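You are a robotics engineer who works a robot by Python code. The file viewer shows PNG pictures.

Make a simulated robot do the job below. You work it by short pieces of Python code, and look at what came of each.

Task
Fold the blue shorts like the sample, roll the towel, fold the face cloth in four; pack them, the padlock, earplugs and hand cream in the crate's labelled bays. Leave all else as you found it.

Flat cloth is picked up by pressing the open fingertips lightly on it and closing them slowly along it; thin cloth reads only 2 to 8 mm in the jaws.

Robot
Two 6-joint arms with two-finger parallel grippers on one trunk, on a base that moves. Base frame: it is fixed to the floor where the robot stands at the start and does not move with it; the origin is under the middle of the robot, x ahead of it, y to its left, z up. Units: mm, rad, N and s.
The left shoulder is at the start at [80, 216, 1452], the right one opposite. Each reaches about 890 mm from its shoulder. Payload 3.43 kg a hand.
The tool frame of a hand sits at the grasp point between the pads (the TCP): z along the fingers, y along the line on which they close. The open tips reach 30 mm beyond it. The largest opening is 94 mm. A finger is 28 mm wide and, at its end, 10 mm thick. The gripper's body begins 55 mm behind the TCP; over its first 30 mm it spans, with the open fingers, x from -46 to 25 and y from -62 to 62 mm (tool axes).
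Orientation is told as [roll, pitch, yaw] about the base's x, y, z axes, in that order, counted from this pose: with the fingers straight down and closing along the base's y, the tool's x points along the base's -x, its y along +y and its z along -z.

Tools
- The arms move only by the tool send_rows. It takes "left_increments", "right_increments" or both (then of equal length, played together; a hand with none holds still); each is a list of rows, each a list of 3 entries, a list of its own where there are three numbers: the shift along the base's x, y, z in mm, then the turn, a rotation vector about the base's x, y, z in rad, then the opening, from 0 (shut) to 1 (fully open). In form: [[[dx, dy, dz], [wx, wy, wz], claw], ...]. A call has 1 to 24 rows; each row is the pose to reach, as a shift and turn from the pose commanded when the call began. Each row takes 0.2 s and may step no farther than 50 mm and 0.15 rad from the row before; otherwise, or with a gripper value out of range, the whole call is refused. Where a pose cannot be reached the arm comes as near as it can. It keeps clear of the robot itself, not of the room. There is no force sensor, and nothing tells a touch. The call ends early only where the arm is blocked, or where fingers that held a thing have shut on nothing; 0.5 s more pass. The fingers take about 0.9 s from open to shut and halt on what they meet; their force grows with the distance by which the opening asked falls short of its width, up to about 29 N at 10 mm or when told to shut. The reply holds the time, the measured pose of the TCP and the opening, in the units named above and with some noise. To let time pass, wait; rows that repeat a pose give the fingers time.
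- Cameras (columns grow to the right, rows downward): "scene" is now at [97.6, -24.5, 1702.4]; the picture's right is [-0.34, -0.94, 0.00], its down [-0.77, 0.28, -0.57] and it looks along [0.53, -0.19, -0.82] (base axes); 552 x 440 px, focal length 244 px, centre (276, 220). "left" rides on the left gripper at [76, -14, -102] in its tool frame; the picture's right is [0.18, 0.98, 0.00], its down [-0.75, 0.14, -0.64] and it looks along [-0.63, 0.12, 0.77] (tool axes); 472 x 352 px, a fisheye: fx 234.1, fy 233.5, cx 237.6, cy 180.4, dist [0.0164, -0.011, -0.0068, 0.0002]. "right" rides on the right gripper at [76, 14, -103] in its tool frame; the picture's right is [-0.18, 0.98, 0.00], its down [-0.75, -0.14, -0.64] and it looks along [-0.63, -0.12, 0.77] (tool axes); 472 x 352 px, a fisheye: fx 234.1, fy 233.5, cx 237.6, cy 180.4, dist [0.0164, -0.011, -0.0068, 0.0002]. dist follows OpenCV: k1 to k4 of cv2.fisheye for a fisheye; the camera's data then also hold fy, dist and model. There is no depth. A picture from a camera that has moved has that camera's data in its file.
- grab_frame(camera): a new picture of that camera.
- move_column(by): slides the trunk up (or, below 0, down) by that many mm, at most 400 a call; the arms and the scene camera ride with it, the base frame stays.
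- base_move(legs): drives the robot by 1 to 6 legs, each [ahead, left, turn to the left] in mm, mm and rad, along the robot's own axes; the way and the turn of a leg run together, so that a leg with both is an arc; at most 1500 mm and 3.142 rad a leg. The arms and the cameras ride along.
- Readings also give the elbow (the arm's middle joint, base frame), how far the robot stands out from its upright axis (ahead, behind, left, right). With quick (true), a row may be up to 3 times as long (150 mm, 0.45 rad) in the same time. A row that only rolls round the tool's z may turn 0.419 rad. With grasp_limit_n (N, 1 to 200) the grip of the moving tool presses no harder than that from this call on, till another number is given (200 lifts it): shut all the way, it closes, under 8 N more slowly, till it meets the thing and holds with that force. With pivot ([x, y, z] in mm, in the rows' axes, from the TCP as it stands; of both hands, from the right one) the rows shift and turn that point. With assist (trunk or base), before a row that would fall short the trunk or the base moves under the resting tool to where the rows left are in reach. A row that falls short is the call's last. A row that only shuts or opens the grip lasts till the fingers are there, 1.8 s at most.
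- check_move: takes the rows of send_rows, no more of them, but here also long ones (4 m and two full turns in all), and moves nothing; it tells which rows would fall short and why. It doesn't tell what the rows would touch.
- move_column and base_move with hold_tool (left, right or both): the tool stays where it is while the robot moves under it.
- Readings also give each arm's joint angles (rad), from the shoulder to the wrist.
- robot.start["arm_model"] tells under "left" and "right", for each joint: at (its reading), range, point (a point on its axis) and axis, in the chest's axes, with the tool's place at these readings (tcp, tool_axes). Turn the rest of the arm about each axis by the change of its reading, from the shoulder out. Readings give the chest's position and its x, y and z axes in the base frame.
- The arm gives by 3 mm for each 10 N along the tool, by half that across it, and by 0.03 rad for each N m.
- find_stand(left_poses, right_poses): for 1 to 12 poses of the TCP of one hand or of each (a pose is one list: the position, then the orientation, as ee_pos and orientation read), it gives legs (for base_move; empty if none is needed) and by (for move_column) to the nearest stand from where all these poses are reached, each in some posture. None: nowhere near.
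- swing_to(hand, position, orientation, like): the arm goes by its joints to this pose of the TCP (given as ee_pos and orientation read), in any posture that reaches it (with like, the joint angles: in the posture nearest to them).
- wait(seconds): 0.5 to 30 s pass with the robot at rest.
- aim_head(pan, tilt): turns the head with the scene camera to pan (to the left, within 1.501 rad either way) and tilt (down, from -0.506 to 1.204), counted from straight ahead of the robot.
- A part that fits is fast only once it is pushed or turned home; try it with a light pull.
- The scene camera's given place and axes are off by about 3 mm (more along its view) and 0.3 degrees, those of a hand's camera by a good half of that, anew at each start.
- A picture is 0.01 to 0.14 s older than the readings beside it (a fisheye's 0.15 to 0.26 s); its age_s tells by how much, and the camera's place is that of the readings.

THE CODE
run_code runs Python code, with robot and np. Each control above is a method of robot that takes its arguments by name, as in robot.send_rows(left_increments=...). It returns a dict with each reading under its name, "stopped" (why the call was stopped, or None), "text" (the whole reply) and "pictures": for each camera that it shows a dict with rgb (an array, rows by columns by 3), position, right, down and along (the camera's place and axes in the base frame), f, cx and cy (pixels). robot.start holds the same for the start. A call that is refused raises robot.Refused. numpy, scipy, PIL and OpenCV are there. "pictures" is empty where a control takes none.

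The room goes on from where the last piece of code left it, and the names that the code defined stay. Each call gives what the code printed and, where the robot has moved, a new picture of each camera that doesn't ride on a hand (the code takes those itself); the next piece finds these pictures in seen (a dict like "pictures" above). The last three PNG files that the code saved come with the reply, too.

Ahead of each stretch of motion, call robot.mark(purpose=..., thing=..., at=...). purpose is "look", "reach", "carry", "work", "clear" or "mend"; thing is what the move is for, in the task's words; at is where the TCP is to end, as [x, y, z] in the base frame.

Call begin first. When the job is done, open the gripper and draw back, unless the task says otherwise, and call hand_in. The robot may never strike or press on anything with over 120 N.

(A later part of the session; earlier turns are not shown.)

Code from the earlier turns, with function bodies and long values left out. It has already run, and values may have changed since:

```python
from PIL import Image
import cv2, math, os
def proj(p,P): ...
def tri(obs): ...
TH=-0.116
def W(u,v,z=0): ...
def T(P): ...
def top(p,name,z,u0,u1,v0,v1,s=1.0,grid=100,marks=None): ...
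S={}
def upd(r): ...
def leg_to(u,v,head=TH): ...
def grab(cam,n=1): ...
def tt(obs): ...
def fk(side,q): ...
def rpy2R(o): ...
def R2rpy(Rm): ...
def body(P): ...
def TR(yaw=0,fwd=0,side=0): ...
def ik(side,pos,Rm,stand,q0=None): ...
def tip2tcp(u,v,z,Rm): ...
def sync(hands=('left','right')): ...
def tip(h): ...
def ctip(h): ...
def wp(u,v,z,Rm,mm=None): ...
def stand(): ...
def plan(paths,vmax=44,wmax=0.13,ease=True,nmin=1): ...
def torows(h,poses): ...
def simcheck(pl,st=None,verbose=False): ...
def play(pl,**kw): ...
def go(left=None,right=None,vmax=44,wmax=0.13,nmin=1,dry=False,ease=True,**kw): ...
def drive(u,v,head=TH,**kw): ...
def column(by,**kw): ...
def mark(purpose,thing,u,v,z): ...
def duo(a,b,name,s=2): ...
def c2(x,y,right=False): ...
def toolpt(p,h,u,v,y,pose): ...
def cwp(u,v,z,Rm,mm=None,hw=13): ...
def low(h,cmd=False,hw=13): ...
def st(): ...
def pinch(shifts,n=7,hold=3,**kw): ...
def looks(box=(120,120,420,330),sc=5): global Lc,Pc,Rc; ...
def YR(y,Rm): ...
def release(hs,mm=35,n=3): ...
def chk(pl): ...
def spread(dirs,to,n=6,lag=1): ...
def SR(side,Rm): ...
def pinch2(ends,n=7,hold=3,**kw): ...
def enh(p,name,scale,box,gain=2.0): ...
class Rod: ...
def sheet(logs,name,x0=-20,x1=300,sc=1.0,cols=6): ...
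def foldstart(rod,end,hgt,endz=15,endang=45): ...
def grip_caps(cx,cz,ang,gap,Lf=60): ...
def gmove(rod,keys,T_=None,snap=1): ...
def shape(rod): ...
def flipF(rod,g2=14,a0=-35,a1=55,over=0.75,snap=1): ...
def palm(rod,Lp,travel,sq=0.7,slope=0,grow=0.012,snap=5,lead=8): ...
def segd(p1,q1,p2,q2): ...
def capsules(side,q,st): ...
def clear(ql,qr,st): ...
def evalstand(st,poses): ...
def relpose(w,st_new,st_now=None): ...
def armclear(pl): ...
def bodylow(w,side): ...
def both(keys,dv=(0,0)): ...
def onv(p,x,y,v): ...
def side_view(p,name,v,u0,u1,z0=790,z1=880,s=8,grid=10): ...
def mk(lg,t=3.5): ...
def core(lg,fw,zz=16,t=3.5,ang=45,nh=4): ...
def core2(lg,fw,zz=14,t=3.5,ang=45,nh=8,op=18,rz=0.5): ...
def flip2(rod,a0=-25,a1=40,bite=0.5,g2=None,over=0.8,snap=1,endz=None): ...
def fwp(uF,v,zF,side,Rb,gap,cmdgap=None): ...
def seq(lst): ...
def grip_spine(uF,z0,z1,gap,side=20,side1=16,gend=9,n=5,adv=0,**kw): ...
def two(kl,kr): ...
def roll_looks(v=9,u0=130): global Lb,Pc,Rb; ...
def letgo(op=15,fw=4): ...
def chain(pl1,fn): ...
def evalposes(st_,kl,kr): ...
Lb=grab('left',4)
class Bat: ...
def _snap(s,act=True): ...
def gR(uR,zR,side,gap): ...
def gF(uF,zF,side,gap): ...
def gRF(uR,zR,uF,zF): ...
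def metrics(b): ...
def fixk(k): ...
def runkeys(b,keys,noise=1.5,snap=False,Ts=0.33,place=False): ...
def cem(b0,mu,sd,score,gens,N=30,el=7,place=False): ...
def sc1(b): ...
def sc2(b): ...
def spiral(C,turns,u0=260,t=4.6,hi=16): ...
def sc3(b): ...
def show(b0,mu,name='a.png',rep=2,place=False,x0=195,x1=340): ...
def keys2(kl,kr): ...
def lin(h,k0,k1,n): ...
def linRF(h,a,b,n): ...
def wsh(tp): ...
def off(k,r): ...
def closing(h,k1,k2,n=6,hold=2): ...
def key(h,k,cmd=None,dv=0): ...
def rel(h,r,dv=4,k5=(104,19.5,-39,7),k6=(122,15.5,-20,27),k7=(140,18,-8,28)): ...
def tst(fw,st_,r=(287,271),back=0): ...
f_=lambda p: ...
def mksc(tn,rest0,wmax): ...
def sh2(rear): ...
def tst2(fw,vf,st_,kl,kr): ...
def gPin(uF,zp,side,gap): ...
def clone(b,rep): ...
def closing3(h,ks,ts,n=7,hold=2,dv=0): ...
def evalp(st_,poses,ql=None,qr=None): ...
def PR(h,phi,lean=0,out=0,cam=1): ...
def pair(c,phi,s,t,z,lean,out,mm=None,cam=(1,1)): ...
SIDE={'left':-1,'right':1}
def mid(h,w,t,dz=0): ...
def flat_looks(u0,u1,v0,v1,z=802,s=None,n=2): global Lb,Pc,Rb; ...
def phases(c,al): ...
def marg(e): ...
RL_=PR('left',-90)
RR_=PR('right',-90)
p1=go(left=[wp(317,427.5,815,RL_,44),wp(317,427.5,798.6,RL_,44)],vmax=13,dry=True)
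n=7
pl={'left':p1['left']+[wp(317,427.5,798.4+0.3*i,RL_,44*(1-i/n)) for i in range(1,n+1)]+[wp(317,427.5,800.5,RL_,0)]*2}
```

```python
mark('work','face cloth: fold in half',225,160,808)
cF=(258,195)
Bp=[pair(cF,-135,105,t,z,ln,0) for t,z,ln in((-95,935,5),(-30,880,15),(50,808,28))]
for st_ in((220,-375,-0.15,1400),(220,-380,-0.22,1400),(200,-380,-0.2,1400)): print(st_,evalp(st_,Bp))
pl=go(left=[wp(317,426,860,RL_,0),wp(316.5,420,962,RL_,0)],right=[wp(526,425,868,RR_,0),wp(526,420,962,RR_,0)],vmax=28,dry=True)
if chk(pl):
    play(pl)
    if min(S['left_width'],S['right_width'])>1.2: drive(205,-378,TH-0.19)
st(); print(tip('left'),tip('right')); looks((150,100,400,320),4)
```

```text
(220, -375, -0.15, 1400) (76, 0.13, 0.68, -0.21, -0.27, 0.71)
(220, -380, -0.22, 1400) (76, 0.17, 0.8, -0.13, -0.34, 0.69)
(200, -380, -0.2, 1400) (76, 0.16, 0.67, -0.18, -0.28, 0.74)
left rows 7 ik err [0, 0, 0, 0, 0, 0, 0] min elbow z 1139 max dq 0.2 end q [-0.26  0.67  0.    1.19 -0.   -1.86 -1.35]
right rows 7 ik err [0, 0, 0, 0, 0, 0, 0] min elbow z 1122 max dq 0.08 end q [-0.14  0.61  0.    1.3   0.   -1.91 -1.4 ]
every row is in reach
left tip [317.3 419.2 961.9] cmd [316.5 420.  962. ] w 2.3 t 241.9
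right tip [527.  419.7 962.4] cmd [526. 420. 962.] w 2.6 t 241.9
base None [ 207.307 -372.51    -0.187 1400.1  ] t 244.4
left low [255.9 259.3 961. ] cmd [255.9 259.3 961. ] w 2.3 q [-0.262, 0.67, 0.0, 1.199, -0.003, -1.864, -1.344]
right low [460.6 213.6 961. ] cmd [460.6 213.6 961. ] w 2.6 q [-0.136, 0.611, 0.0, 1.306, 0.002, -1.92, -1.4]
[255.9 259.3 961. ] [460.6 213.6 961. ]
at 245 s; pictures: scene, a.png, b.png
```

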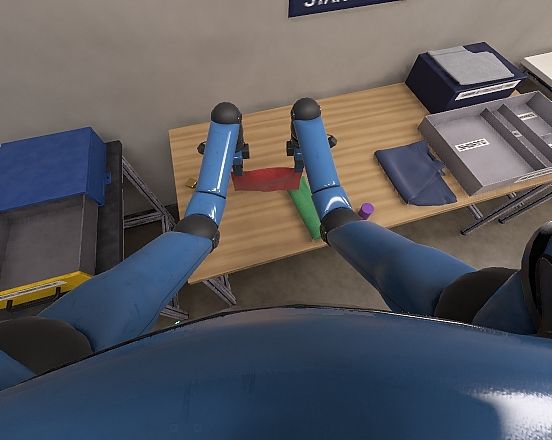

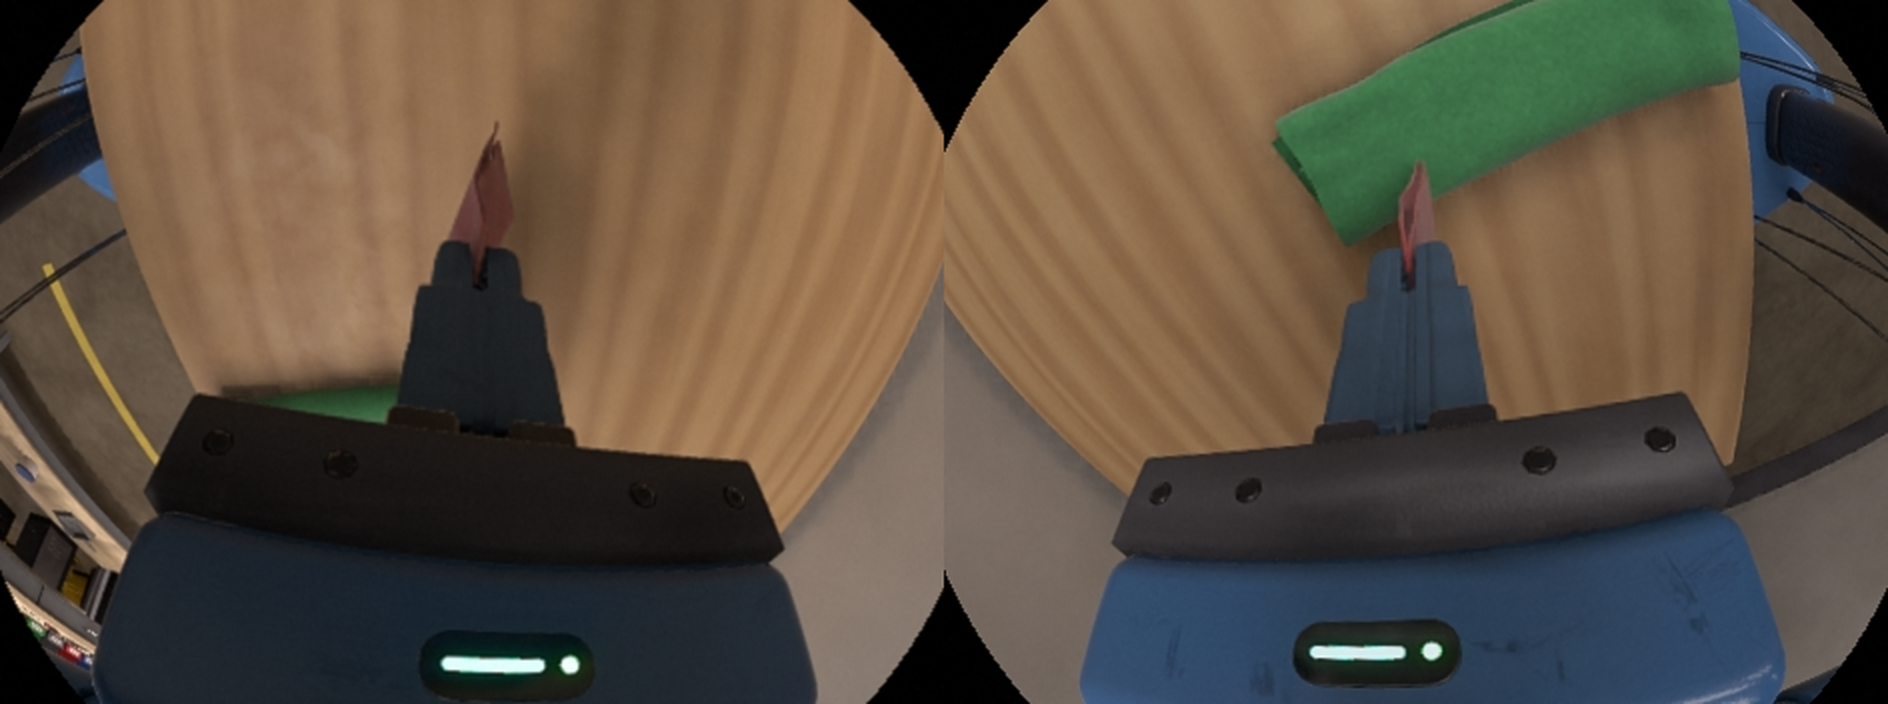

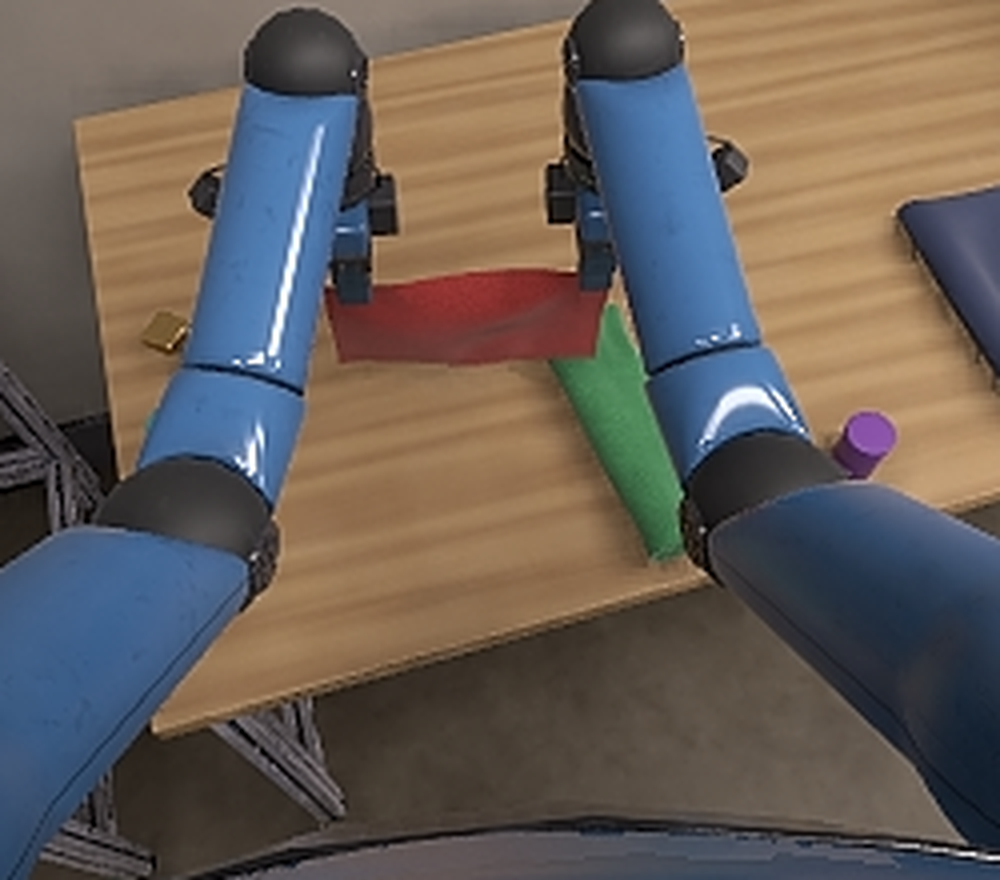

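```python
def pairs_path(c,phi,s,ks,out=0):
    w=[pair(c,phi,s,k[0],k[1],k[2],out,k[3] if len(k)>3 else 0) for k in ks]; return dict(left=[a[0] for a in w],right=[a[1] for a in w])
cm=((255.9+460.6)/2-12,(259.3+213.6)/2+14)
wm=pair(cm,-118,106,0,960,2,0,0)
P_=pairs_path(cF,-135,106.3,[(-98,945,5),(-72,913,9),(-25,872,16),(22,829,24),(44,813,28),(55,810,28)])
p1=plan(dict(left=[wm[0]]+P_['left'],right=[wm[1]]+P_['right']),vmax=21,wmax=0.1)
R_=pairs_path(cF,-135,106.3,[(57,811.5,28,14),(60,814,28,16),(64,818,27,16)])
p2={h:p1[h]+R_[h] for h in p1}
pl=chain(p2,lambda:plan(pairs_path(cF,-135,106.3,[(78,845,24,18),(72,885,16,22)]),vmax=28))
simcheck(pl); armclear(pl)
if chk(pl): play(pl)
flat_looks(80,470,0,390,803)
```

```text
left rows 25 ik err [0, 0, 0, 0, 0, 0, 0, 0, 0, 0, 0, 0, 0, 0, 0, 0, 0, 0, 0, 0, 0, 0, 0, 0, 0] min elbow z 1046 max dq 0.13 end q [ 0.01  0.23  0.    1.63  0.16 -1.63 -2.15]
right rows 25 ik err [0, 0, 0, 0, 0, 0, 0, 0, 0, 0, 0, 0, 0, 0, 0, 0, 0, 0, 0, 0, 0, 0, 0, 0, 0] min elbow z 1045 max dq 0.15 end q [-0.69  0.16  0.    1.72 -0.27 -1.8  -0.35]
clear [76, 77, 78, 79, 80, 80, 78, 78, 79, 79, 79, 79, 79, 79, 79, 79, 79, 79, 79, 79, 79, 79, 79, 79, 79]
every row is in reach
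left tip [131.2 218.3 885.8] cmd [131.9 219.3 885. ] w 20.5 t 252.3
right tip [281.4  69.1 886.3] cmd [282.3  68.9 885. ] w 21.4 t 252.3
at 252 s; pictures: scene, b.png, a.png
```

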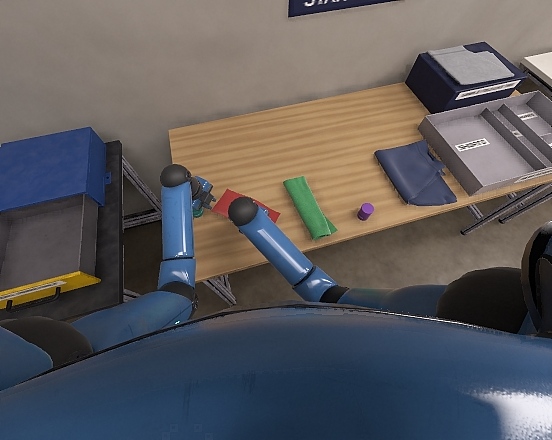

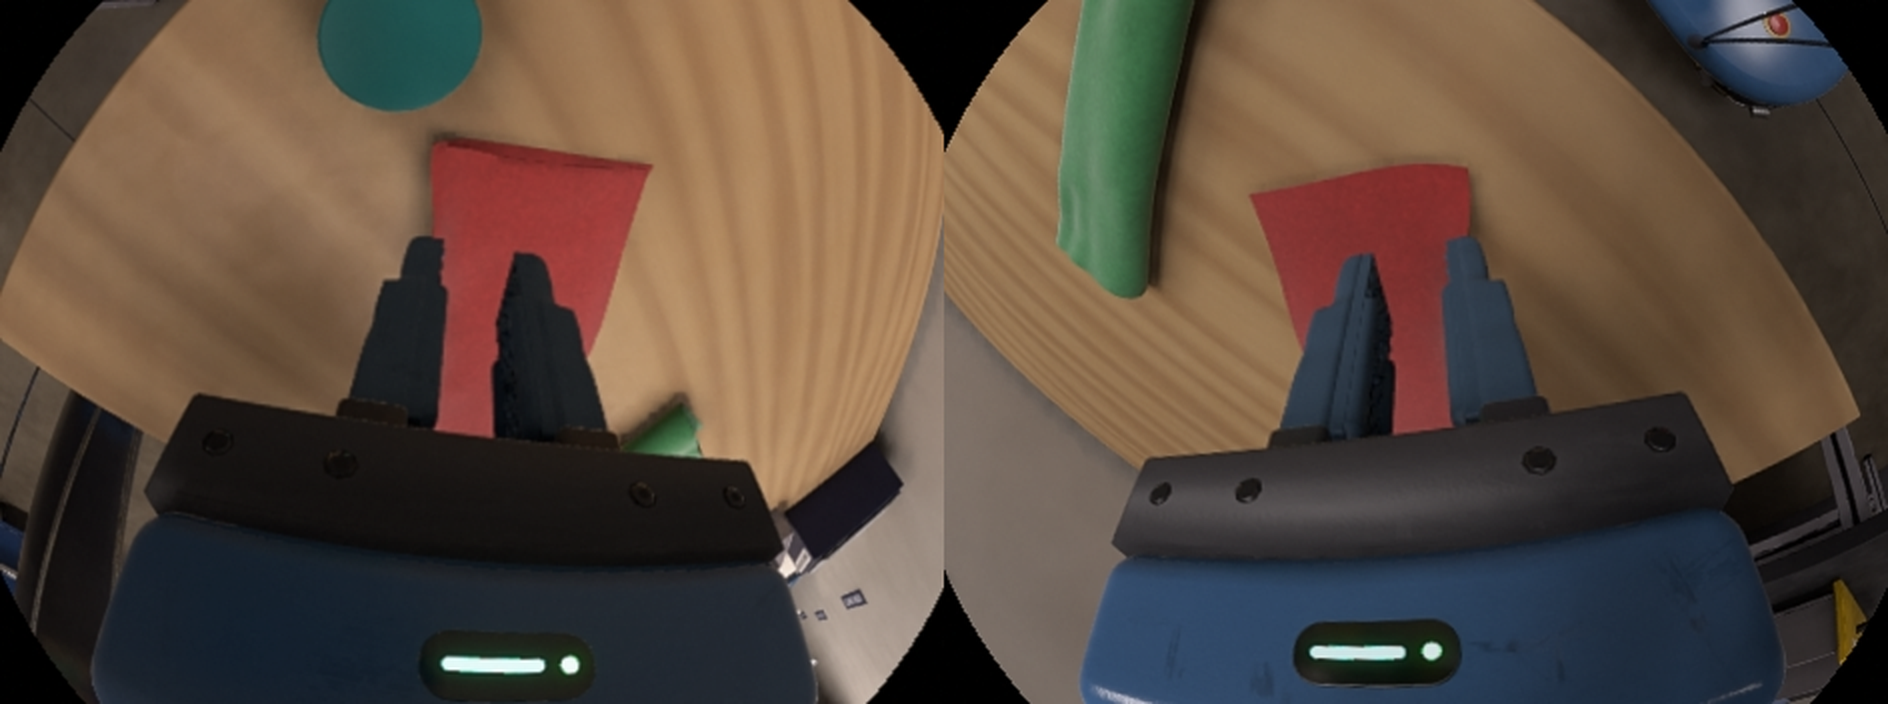

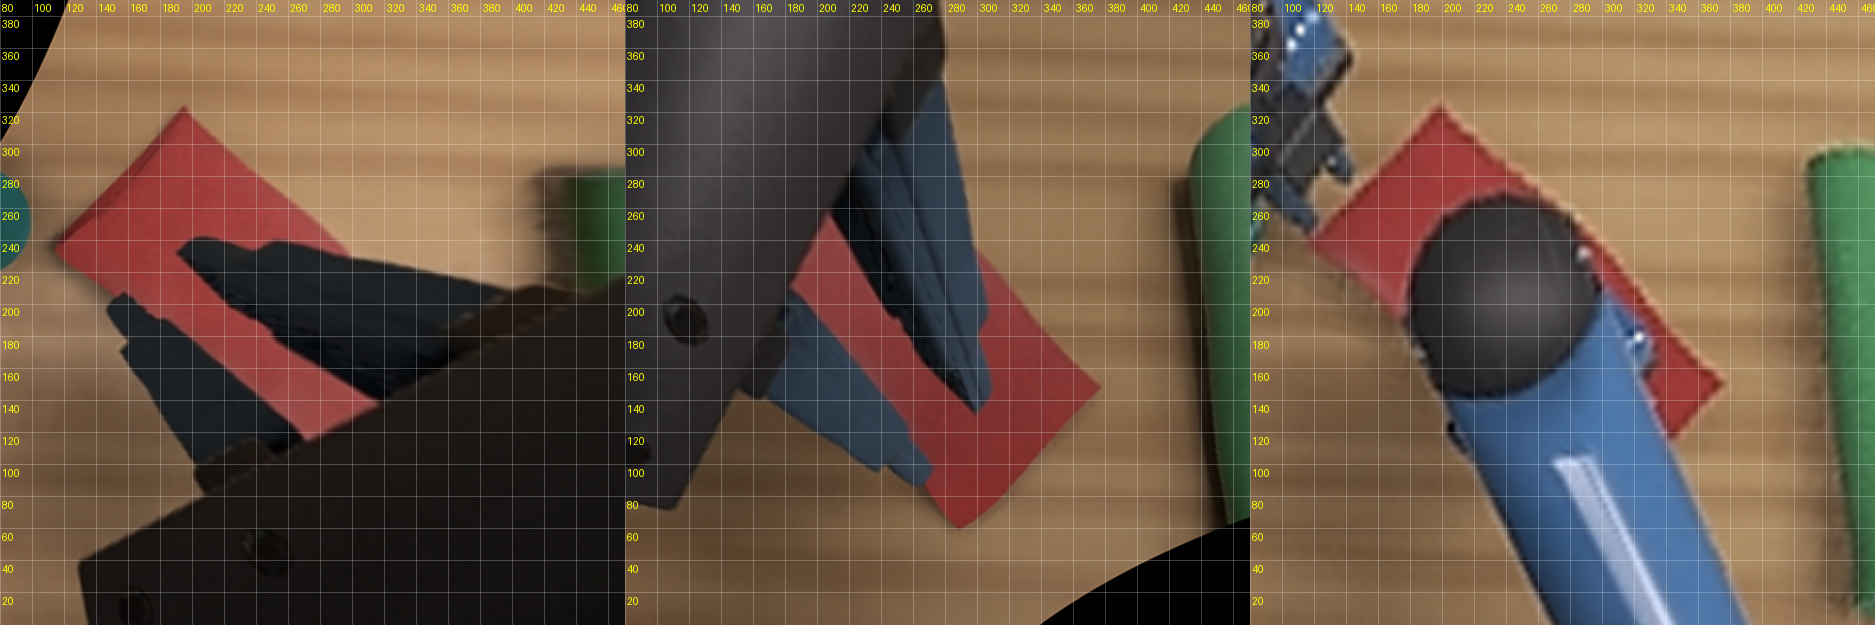

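```python
Image.fromarray(np.hstack([top(Lb,None,z,20,230,170,380,3,10) for z in(803,842)])).save('c.png')
cF=np.array((243,191.5)); PH=-44.4
def pair2(c,phi,ss,t,z,lean,out,mm=None):
    a=math.radians(phi); d=np.array([math.cos(a),math.sin(a)]); n=np.array([-d[1],d[0]]); o=[]
    t=np.broadcast_to(t,2); z=np.broadcast_to(z,2)
    for i,h in enumerate(('left','right')):
        p=np.array(c)+d*t[i]+n*SIDE[h]*ss[i]; o.append(cwp(p[0],p[1],z[i],PR(h,phi,lean,out[i]),mm))
    return o
for ss,out in(((42,55),(16,16)),((42,55),(14,20)),((40,55),(18,18))):
    C=[pair2(cF,PH,ss,t,z,ln,out) for t,z,ln in((-112,850,-3),(-112,803,-3),(0,888,12),(92,812,30))]
    for st_ in((470,-228,.65,1400),(490,-228,.65,1400),(470,-225,.55,1400),(490,-232,.72,1400),(490,-228,.65,1370)): print(ss,out,st_,evalp(st_,C))
```

```text
(42, 55) (16, 16) (470, -228, 0.65, 1400) (19, 0.29, 0.88, -0.92, -0.03, 1.14)
(42, 55) (16, 16) (490, -228, 0.65, 1400) (19, 0.3, 0.76, -0.85, -0.1, 1.22)
(42, 55) (16, 16) (470, -225, 0.55, 1400) (19, 0.3, 0.7, -0.86, -0.17, 1.19)
(42, 55) (16, 16) (490, -232, 0.72, 1400) (19, 0.29, 0.65, -0.89, 0.0, 1.18)
(42, 55) (16, 16) (490, -228, 0.65, 1370) (19, 0.22, 0.92, -0.85, -0.1, 1.26)
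(42, 55) (14, 20) (470, -228, 0.65, 1400) (24, 0.28, 0.85, -0.93, 0.04, 1.03)
(42, 55) (14, 20) (490, -228, 0.65, 1400) (24, 0.3, 0.73, -0.86, -0.03, 1.11)
(42, 55) (14, 20) (470, -225, 0.55, 1400) (24, 0.3, 0.67, -0.88, -0.1, 1.08)
(42, 55) (14, 20) (490, -232, 0.72, 1400) (24, 0.29, 0.62, -0.9, 0.08, 1.06)
(42, 55) (14, 20) (490, -228, 0.65, 1370) (24, 0.22, 0.9, -0.86, -0.03, 1.15)
(40, 55) (18, 18) (470, -228, 0.65, 1400) (27, 0.29, 0.86, -0.9, 0.01, 1.08)
(40, 55) (18, 18) (490, -228, 0.65, 1400) (27, 0.3, 0.75, -0.83, -0.07, 1.16)
(40, 55) (18, 18) (470, -225, 0.55, 1400) (27, 0.3, 0.69, -0.85, -0.13, 1.13)
(40, 55) (18, 18) (490, -232, 0.72, 1400) (27, 0.29, 0.67, -0.87, 0.04, 1.12)
(40, 55) (18, 18) (490, -228, 0.65, 1370) (27, 0.22, 0.91, -0.83, -0.07, 1.2)
at 252 s; pictures: c.png
```

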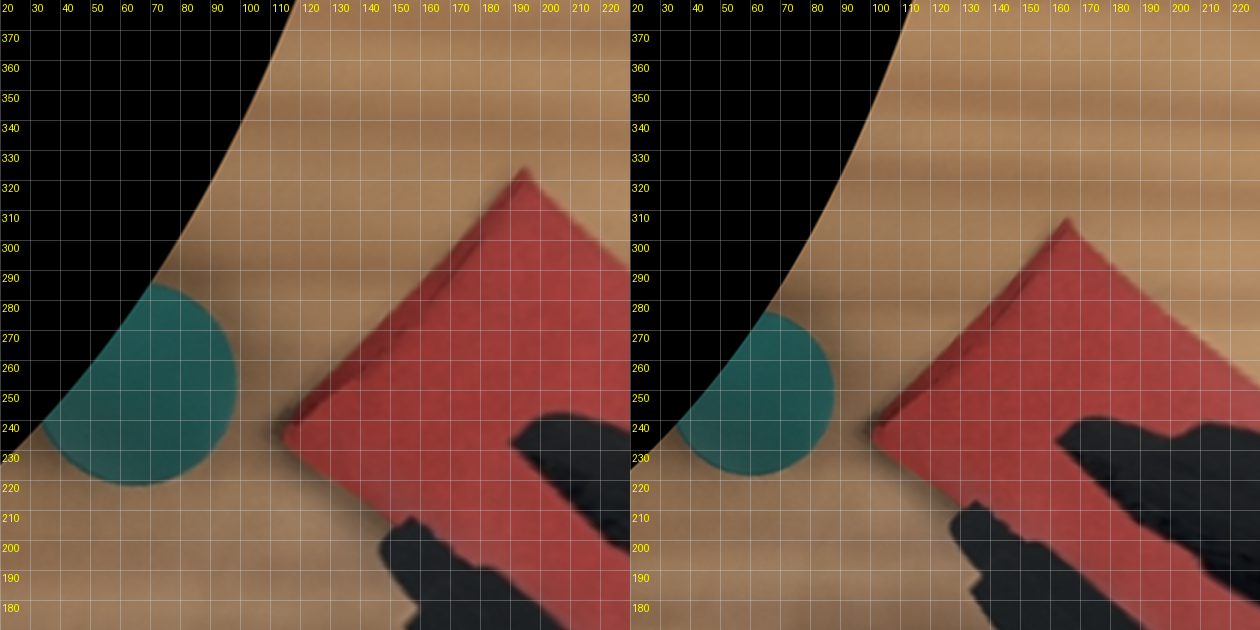

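```python
mark('reach','face cloth',163,270,850)
drive(488,-228,TH+0.65); st()
SS=(40,55); OUT=(17,17)
wl,wr=pair2(cF,PH,SS,-112,852,-3,OUT,34)
pl=go(left=[mid('left',wl,0.6,22),wl],right=[mid('right',wr,0.6,22),wr],wmax=0.14,dry=True); cl=armclear(pl)
if chk(pl) and cl>8: play(pl)
flat_looks(60,400,30,370,803)
```

```text
base None [ 480.563 -225.797    0.683 1400.2  ] t 255.1
left low [-19.6 100.4 886.3] cmd [-19.6 100.4 886.3] w 20.5 q [0.012, 0.232, 0.0, 1.63, 0.162, -1.628, -2.152]
right low [191.9 118.6 886.5] cmd [191.9 118.6 886.5] w 21.4 q [-0.691, 0.161, 0.0, 1.726, -0.279, -1.796, -0.36]
left rows 8 ik err [0, 0, 0, 0, 0, 0, 0, 0] min elbow z 1059 max dq 0.17 end q [-0.35  0.55  0.    1.04  0.29 -1.5  -1.11]
right rows 8 ik err [0, 0, 0, 0, 0, 0, 0, 0] min elbow z 1049 max dq 0.2 end q [-0.08  0.52  0.    1.09  0.3  -1.67 -1.58]
clear [72, 61, 51, 41, 33, 27, 23, 22]
every row is in reach
left tip [143.2 250.8 855.9] cmd [143.5 250.3 855.8] w 32.0 t 257.8
right tip [193.7 301.8 855.5] cmd [192.6 300.4 855.8] w 33.7 t 257.8
at 258 s; pictures: scene, b.png, a.png
```

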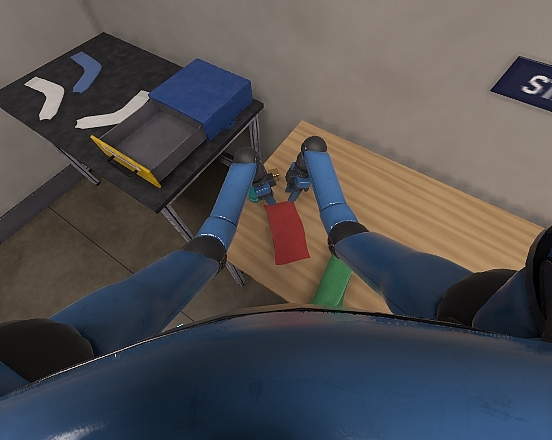

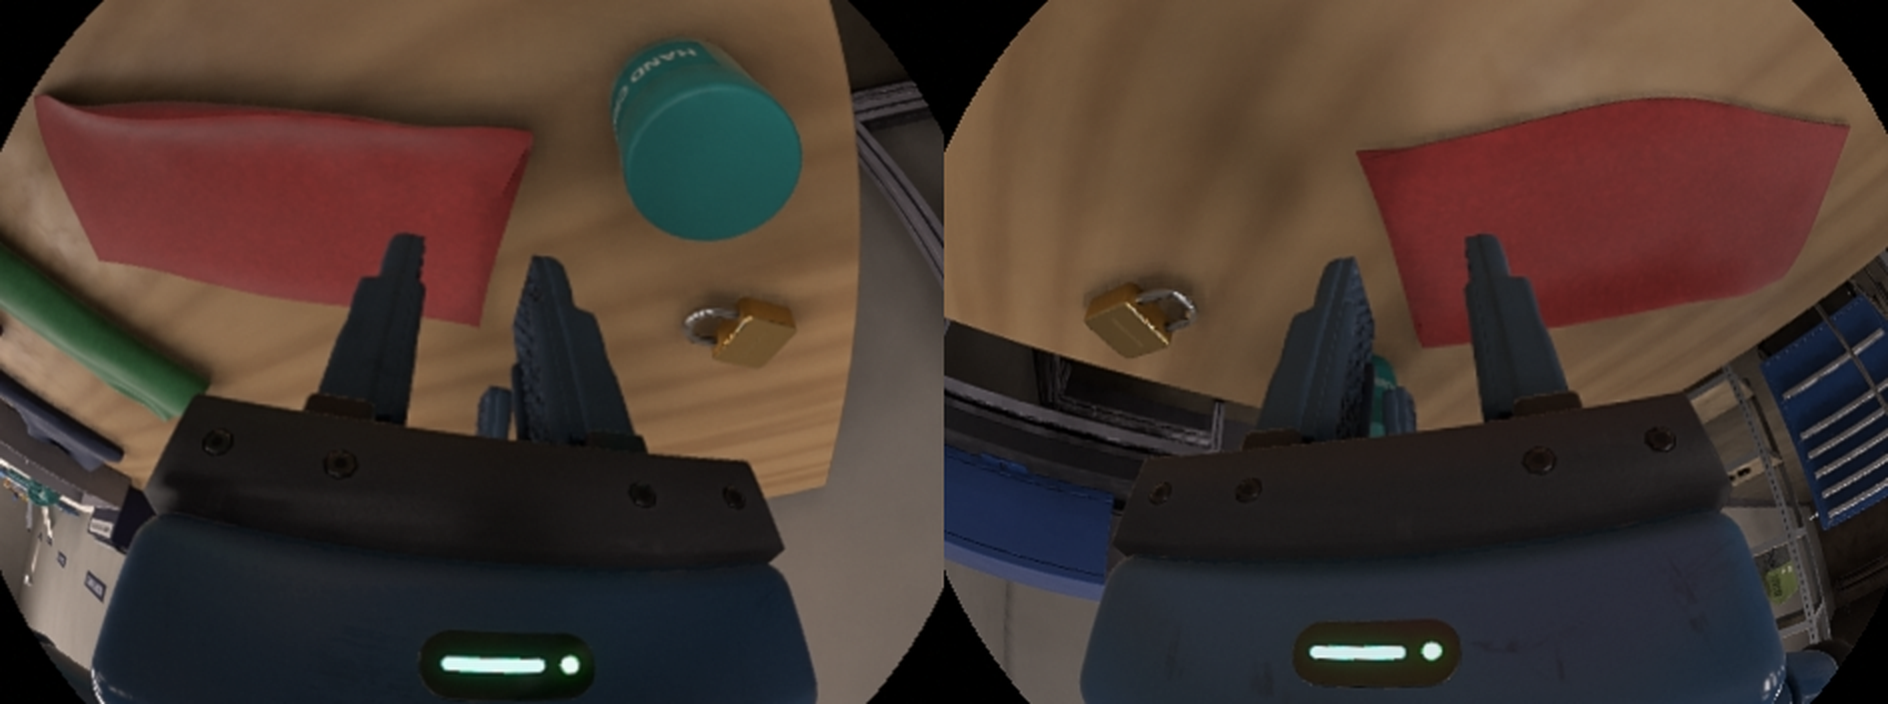

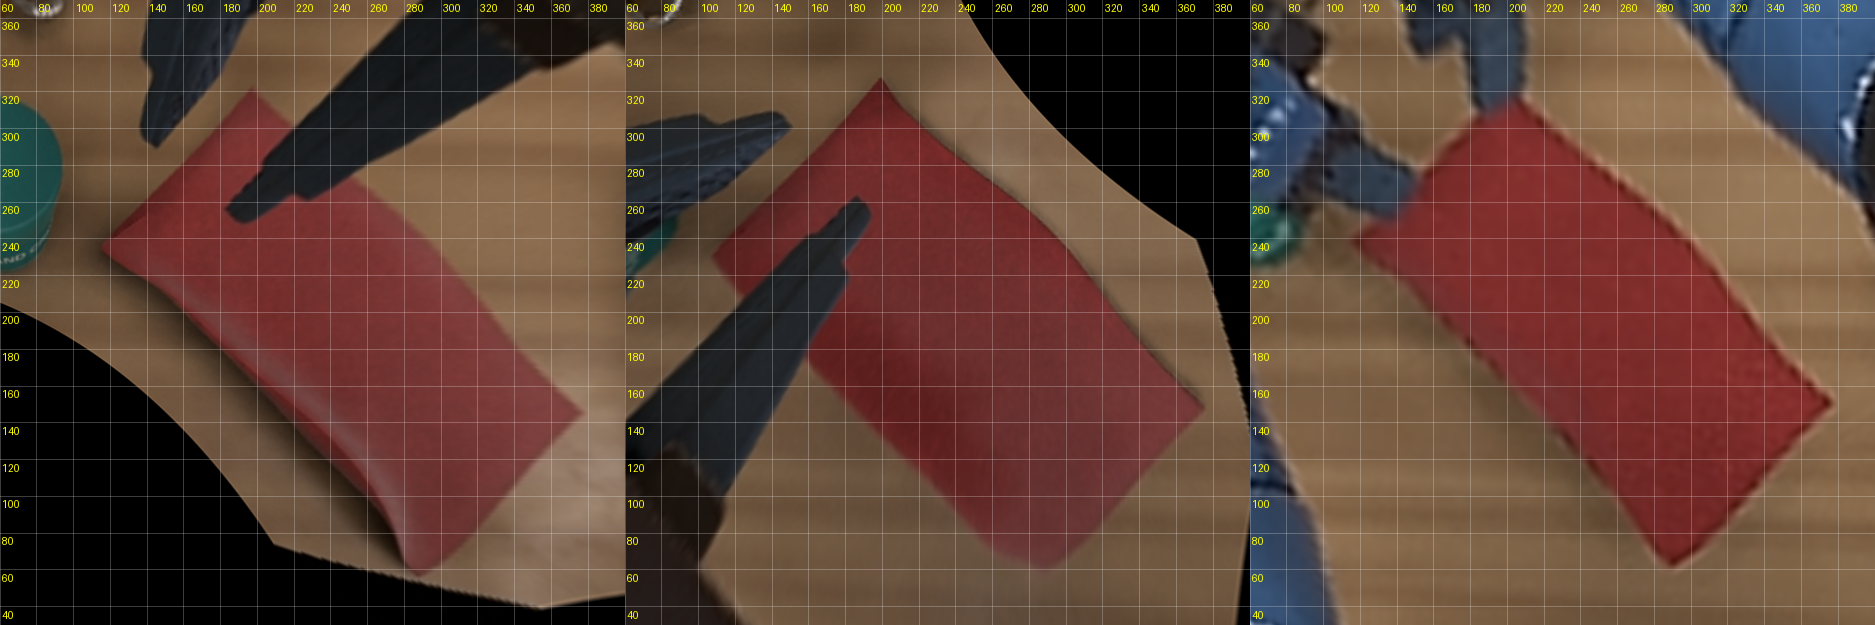

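```python
mark('work','face cloth: fold in four',310,126,812)
def P2(t,z,ln,mm): 
    w=pair2(cF,PH,SS,t,z,ln,OUT,mm); return dict(left=w[0],right=w[1])
a=P2(-113.5,800.0,-4,34)
p1=go(left=[a['left']],right=[a['right']],vmax=16,dry=True)
n=6; rows=[]
for i in range(1,n+1):
    tl=np.clip((i-0.5)/(n-0.5),0,1); rows.append(P2(-113.5+15*tl,800.0+0.6*tl,-4+3*tl,34*(1-i/n)))
rows+=[rows[-1]]*2
p2=seq(rows); pl={h:p1[h]+p2[h] for h in p1}
if chk(pl): play(pl)
st(); flat_looks(60,400,30,370,803)
```

```text
left rows 5 ik err [0, 0, 0, 0, 0] min elbow z 1111 max dq 0.08 end q [-0.34  0.61  0.    0.77  0.31 -1.32 -1.17]
right rows 5 ik err [0, 0, 0, 0, 0] min elbow z 1105 max dq 0.07 end q [-0.08  0.58  0.    0.83  0.3  -1.49 -1.63]
every row is in reach
left tip [153.  242.7 806.7] cmd [153.3 240.8 804.4] w 2.6 t 260.5
right tip [201.7 292.2 806.9] cmd [202.4 290.9 804.4] w 2.3 t 260.5
left low [144.4 233.9 802.8] cmd [144.6 231.8 800.6] w 2.6 q [-0.365, 0.504, 0.0, 0.962, 0.281, -1.344, -1.138]
right low [210.4 301.  803.1] cmd [211.1 299.7 800.6] w 2.3 q [-0.079, 0.471, 0.0, 1.019, 0.297, -1.518, -1.625]
at 261 s; pictures: scene, b.png, a.png
```

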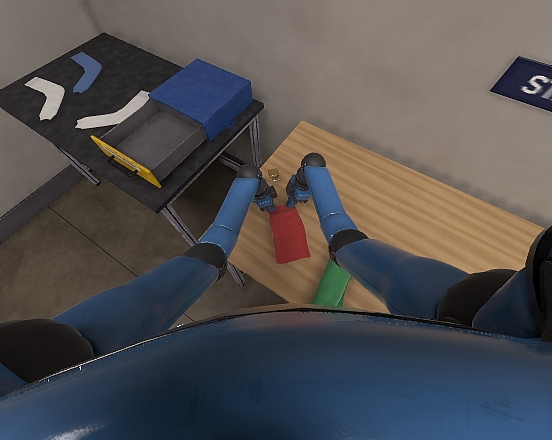

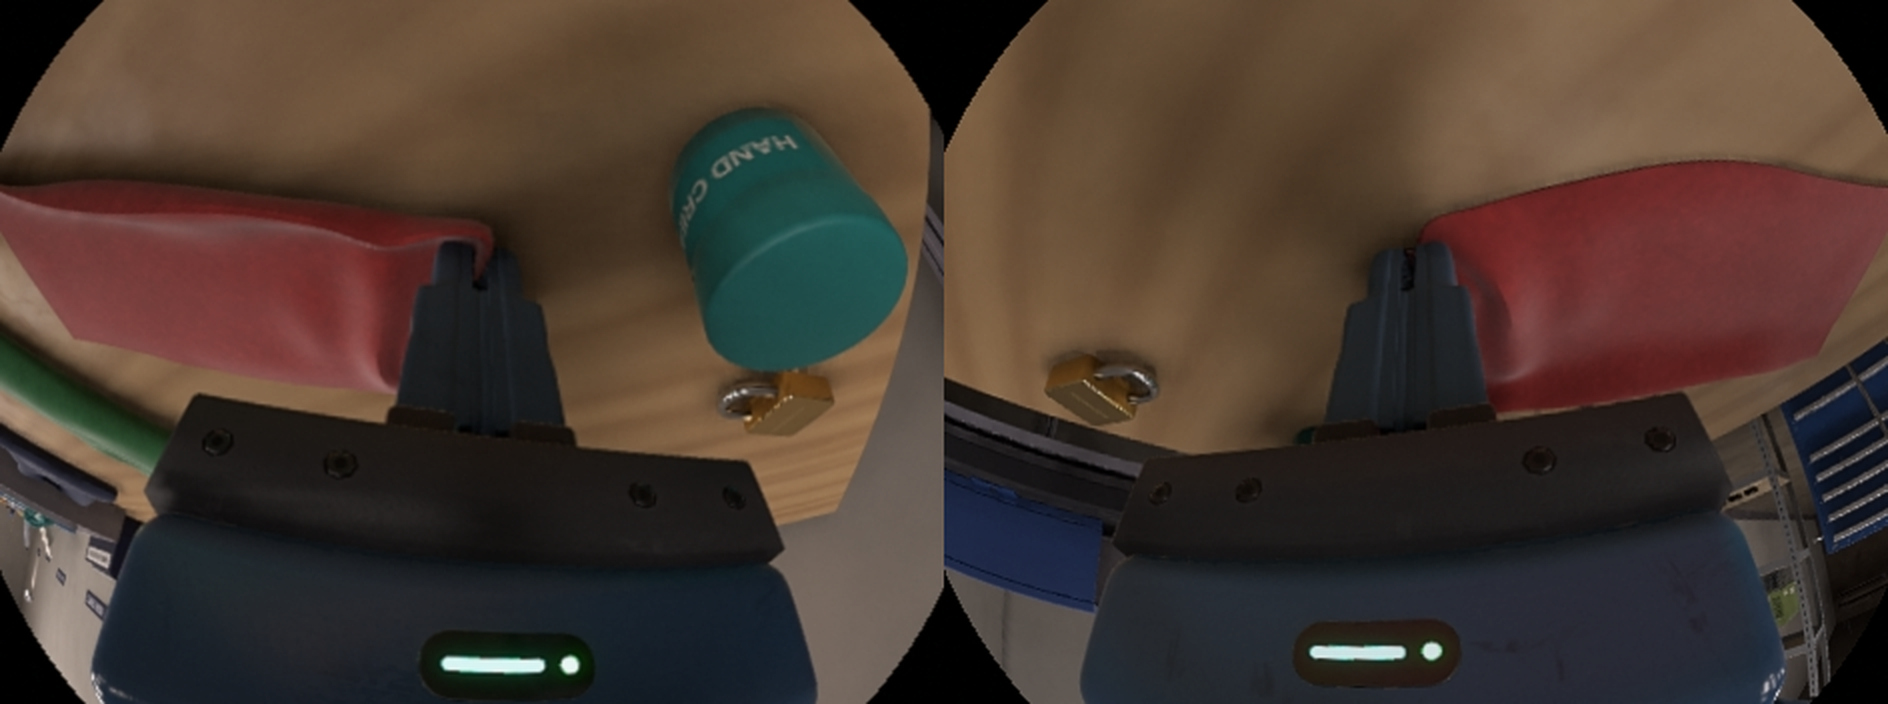

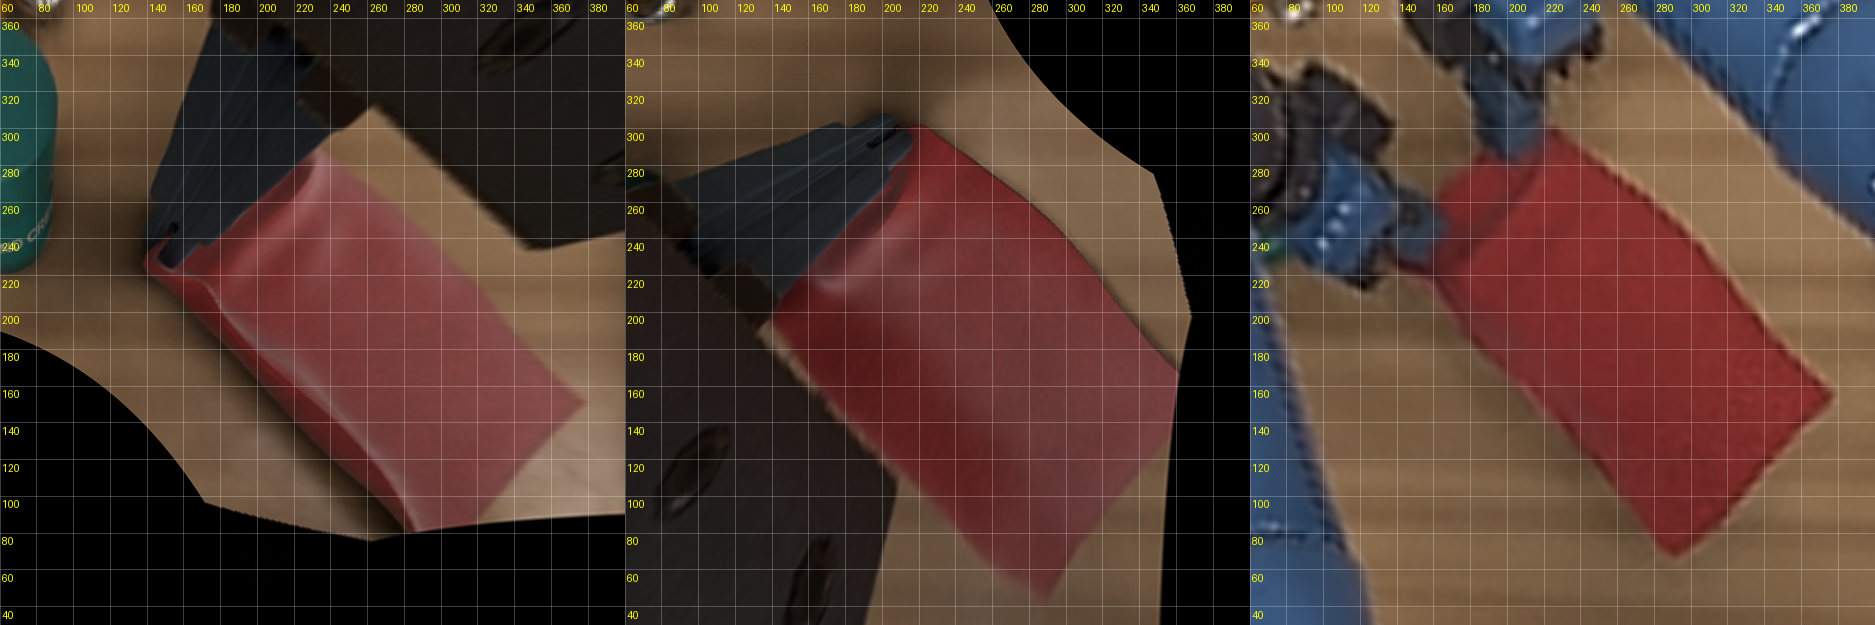

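```python
ks=[(-88,818,0),(-48,858,6),(-5,884,14),(42,858,24),(80,824,31),(90,815,33)]
w=[P2(t,z,ln,0) for t,z,ln in ks]
pl=go(left=[x['left'] for x in w],right=[x['right'] for x in w],vmax=22,dry=True); cl=armclear(pl)
if chk(pl) and cl>8: play(pl)
st(); flat_looks(160,440,10,290,805)
```

```text
left rows 13 ik err [0, 0, 0, 0, 0, 0, 0, 0, 0, 0, 0, 0, 0] min elbow z 1036 max dq 0.15 end q [-0.92 -0.21  0.    1.8  -0.35 -1.04 -0.54]
right rows 13 ik err [0, 0, 0, 0, 0, 0, 0, 0, 0, 0, 0, 0, 0] min elbow z 1036 max dq 0.16 end q [-0.02 -0.44  0.    1.97  0.41 -1.02 -1.88]
clear [22, 22, 22, 22, 22, 22, 22, 22, 22, 22, 22, 22, 22]
every row is in reach
left tip [290.2 108.3 818.7] cmd [289.5 107.4 818.2] w 2.3 t 263.7
right tip [339.5 158.1 818.3] cmd [338.6 157.5 818.2] w 2.3 t 263.7
left low [280.  100.9 815.5] cmd [279.3 100.  815. ] w 2.3 q [-0.916, -0.209, 0.0, 1.799, -0.347, -1.04, -0.536]
right low [346.8 168.4 815.1] cmd [345.8 167.8 815. ] w 2.3 q [-0.016, -0.445, 0.0, 1.976, 0.41, -1.023, -1.878]
at 264 s; pictures: scene, b.png, a.png
```

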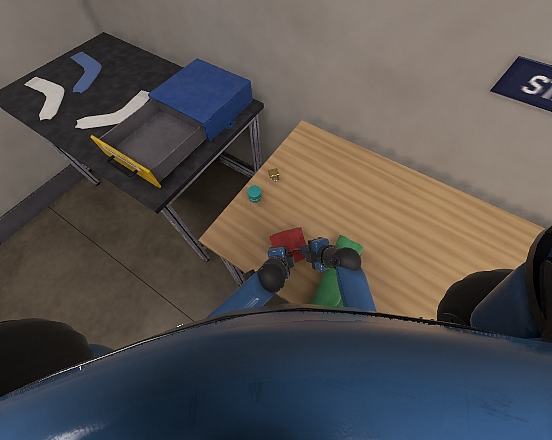

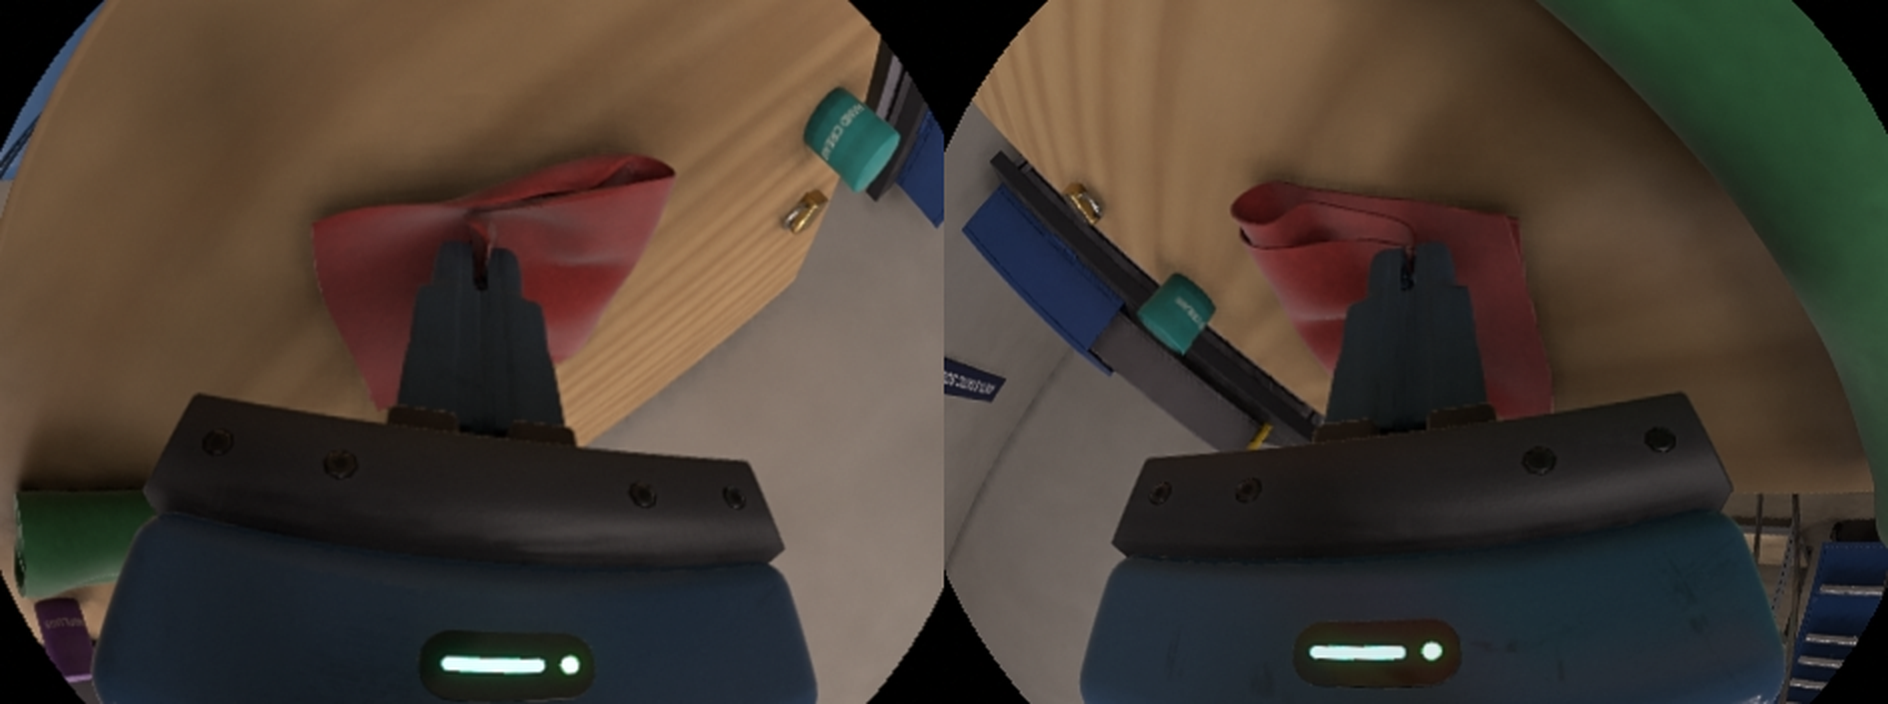

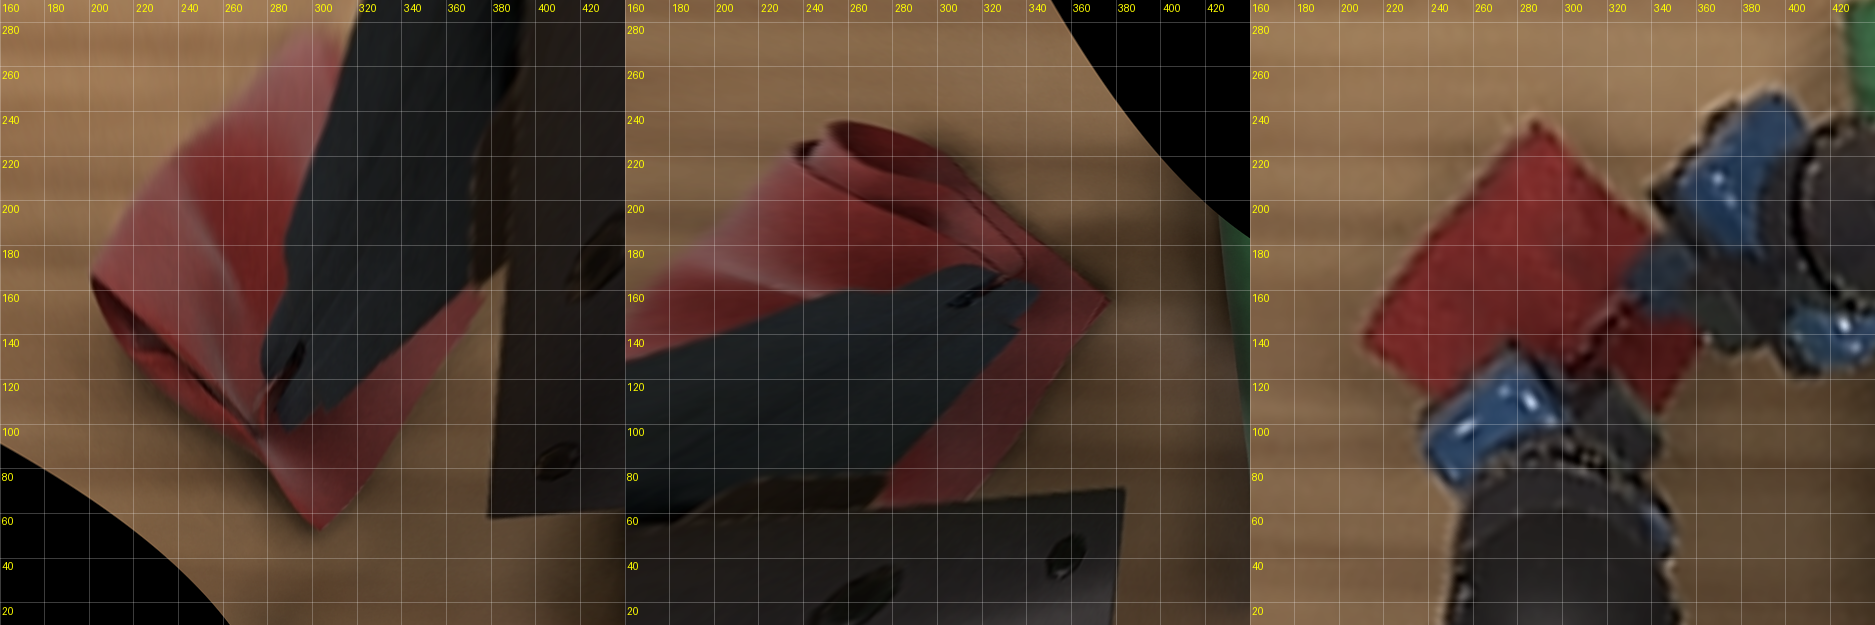

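```python
def P2b(t,z,ln,mm,ds=3):
    w=pair2(cF+ds*np.array([.70,.714]),PH,SS,t,z,ln,OUT,mm); return dict(left=w[0],right=w[1])
rows=[P2b((94,91),(814,813),33,0,1.5),P2b((97,92),(813,811),33,0),P2b((99,94),(814,812.5),33,14),P2b((102,97),(817,815),33,16),P2b((107,102),(821,819),32,16)]
p1=seq(rows)
w=[P2b((128,123),(845,843),30,18),P2b((128,123),(885,885),24,20)]
pl=chain(p1,lambda:plan(dict(left=[x['left'] for x in w],right=[x['right'] for x in w]),vmax=24))
simcheck(pl); cl=armclear(pl)
if chk(pl) and cl>8: play(pl); flat_looks(160,440,10,290,806)
```

```text
left rows 10 ik err [0, 0, 0, 0, 0, 0, 0, 0, 0, 0] min elbow z 1038 max dq 0.09 end q [-0.95 -0.2   0.    2.06 -0.2  -1.39 -0.59]
right rows 10 ik err [0, 0, 0, 0, 0, 0, 0, 0, 0, 0] min elbow z 1058 max dq 0.12 end q [ 0.   -0.46  0.    2.25  0.35 -1.42 -1.73]
clear [22, 22, 22, 22, 22, 22, 22, 22, 22, 22]
every row is in reach
left tip [318.1  83.2 888.9] cmd [318.4  83.3 888.5] w 19.5 t 266.3
right tip [365.5 137.3 888.4] cmd [363.9 136.9 888.5] w 19.1 t 266.3
at 266 s; pictures: scene, b.png, a.png
```

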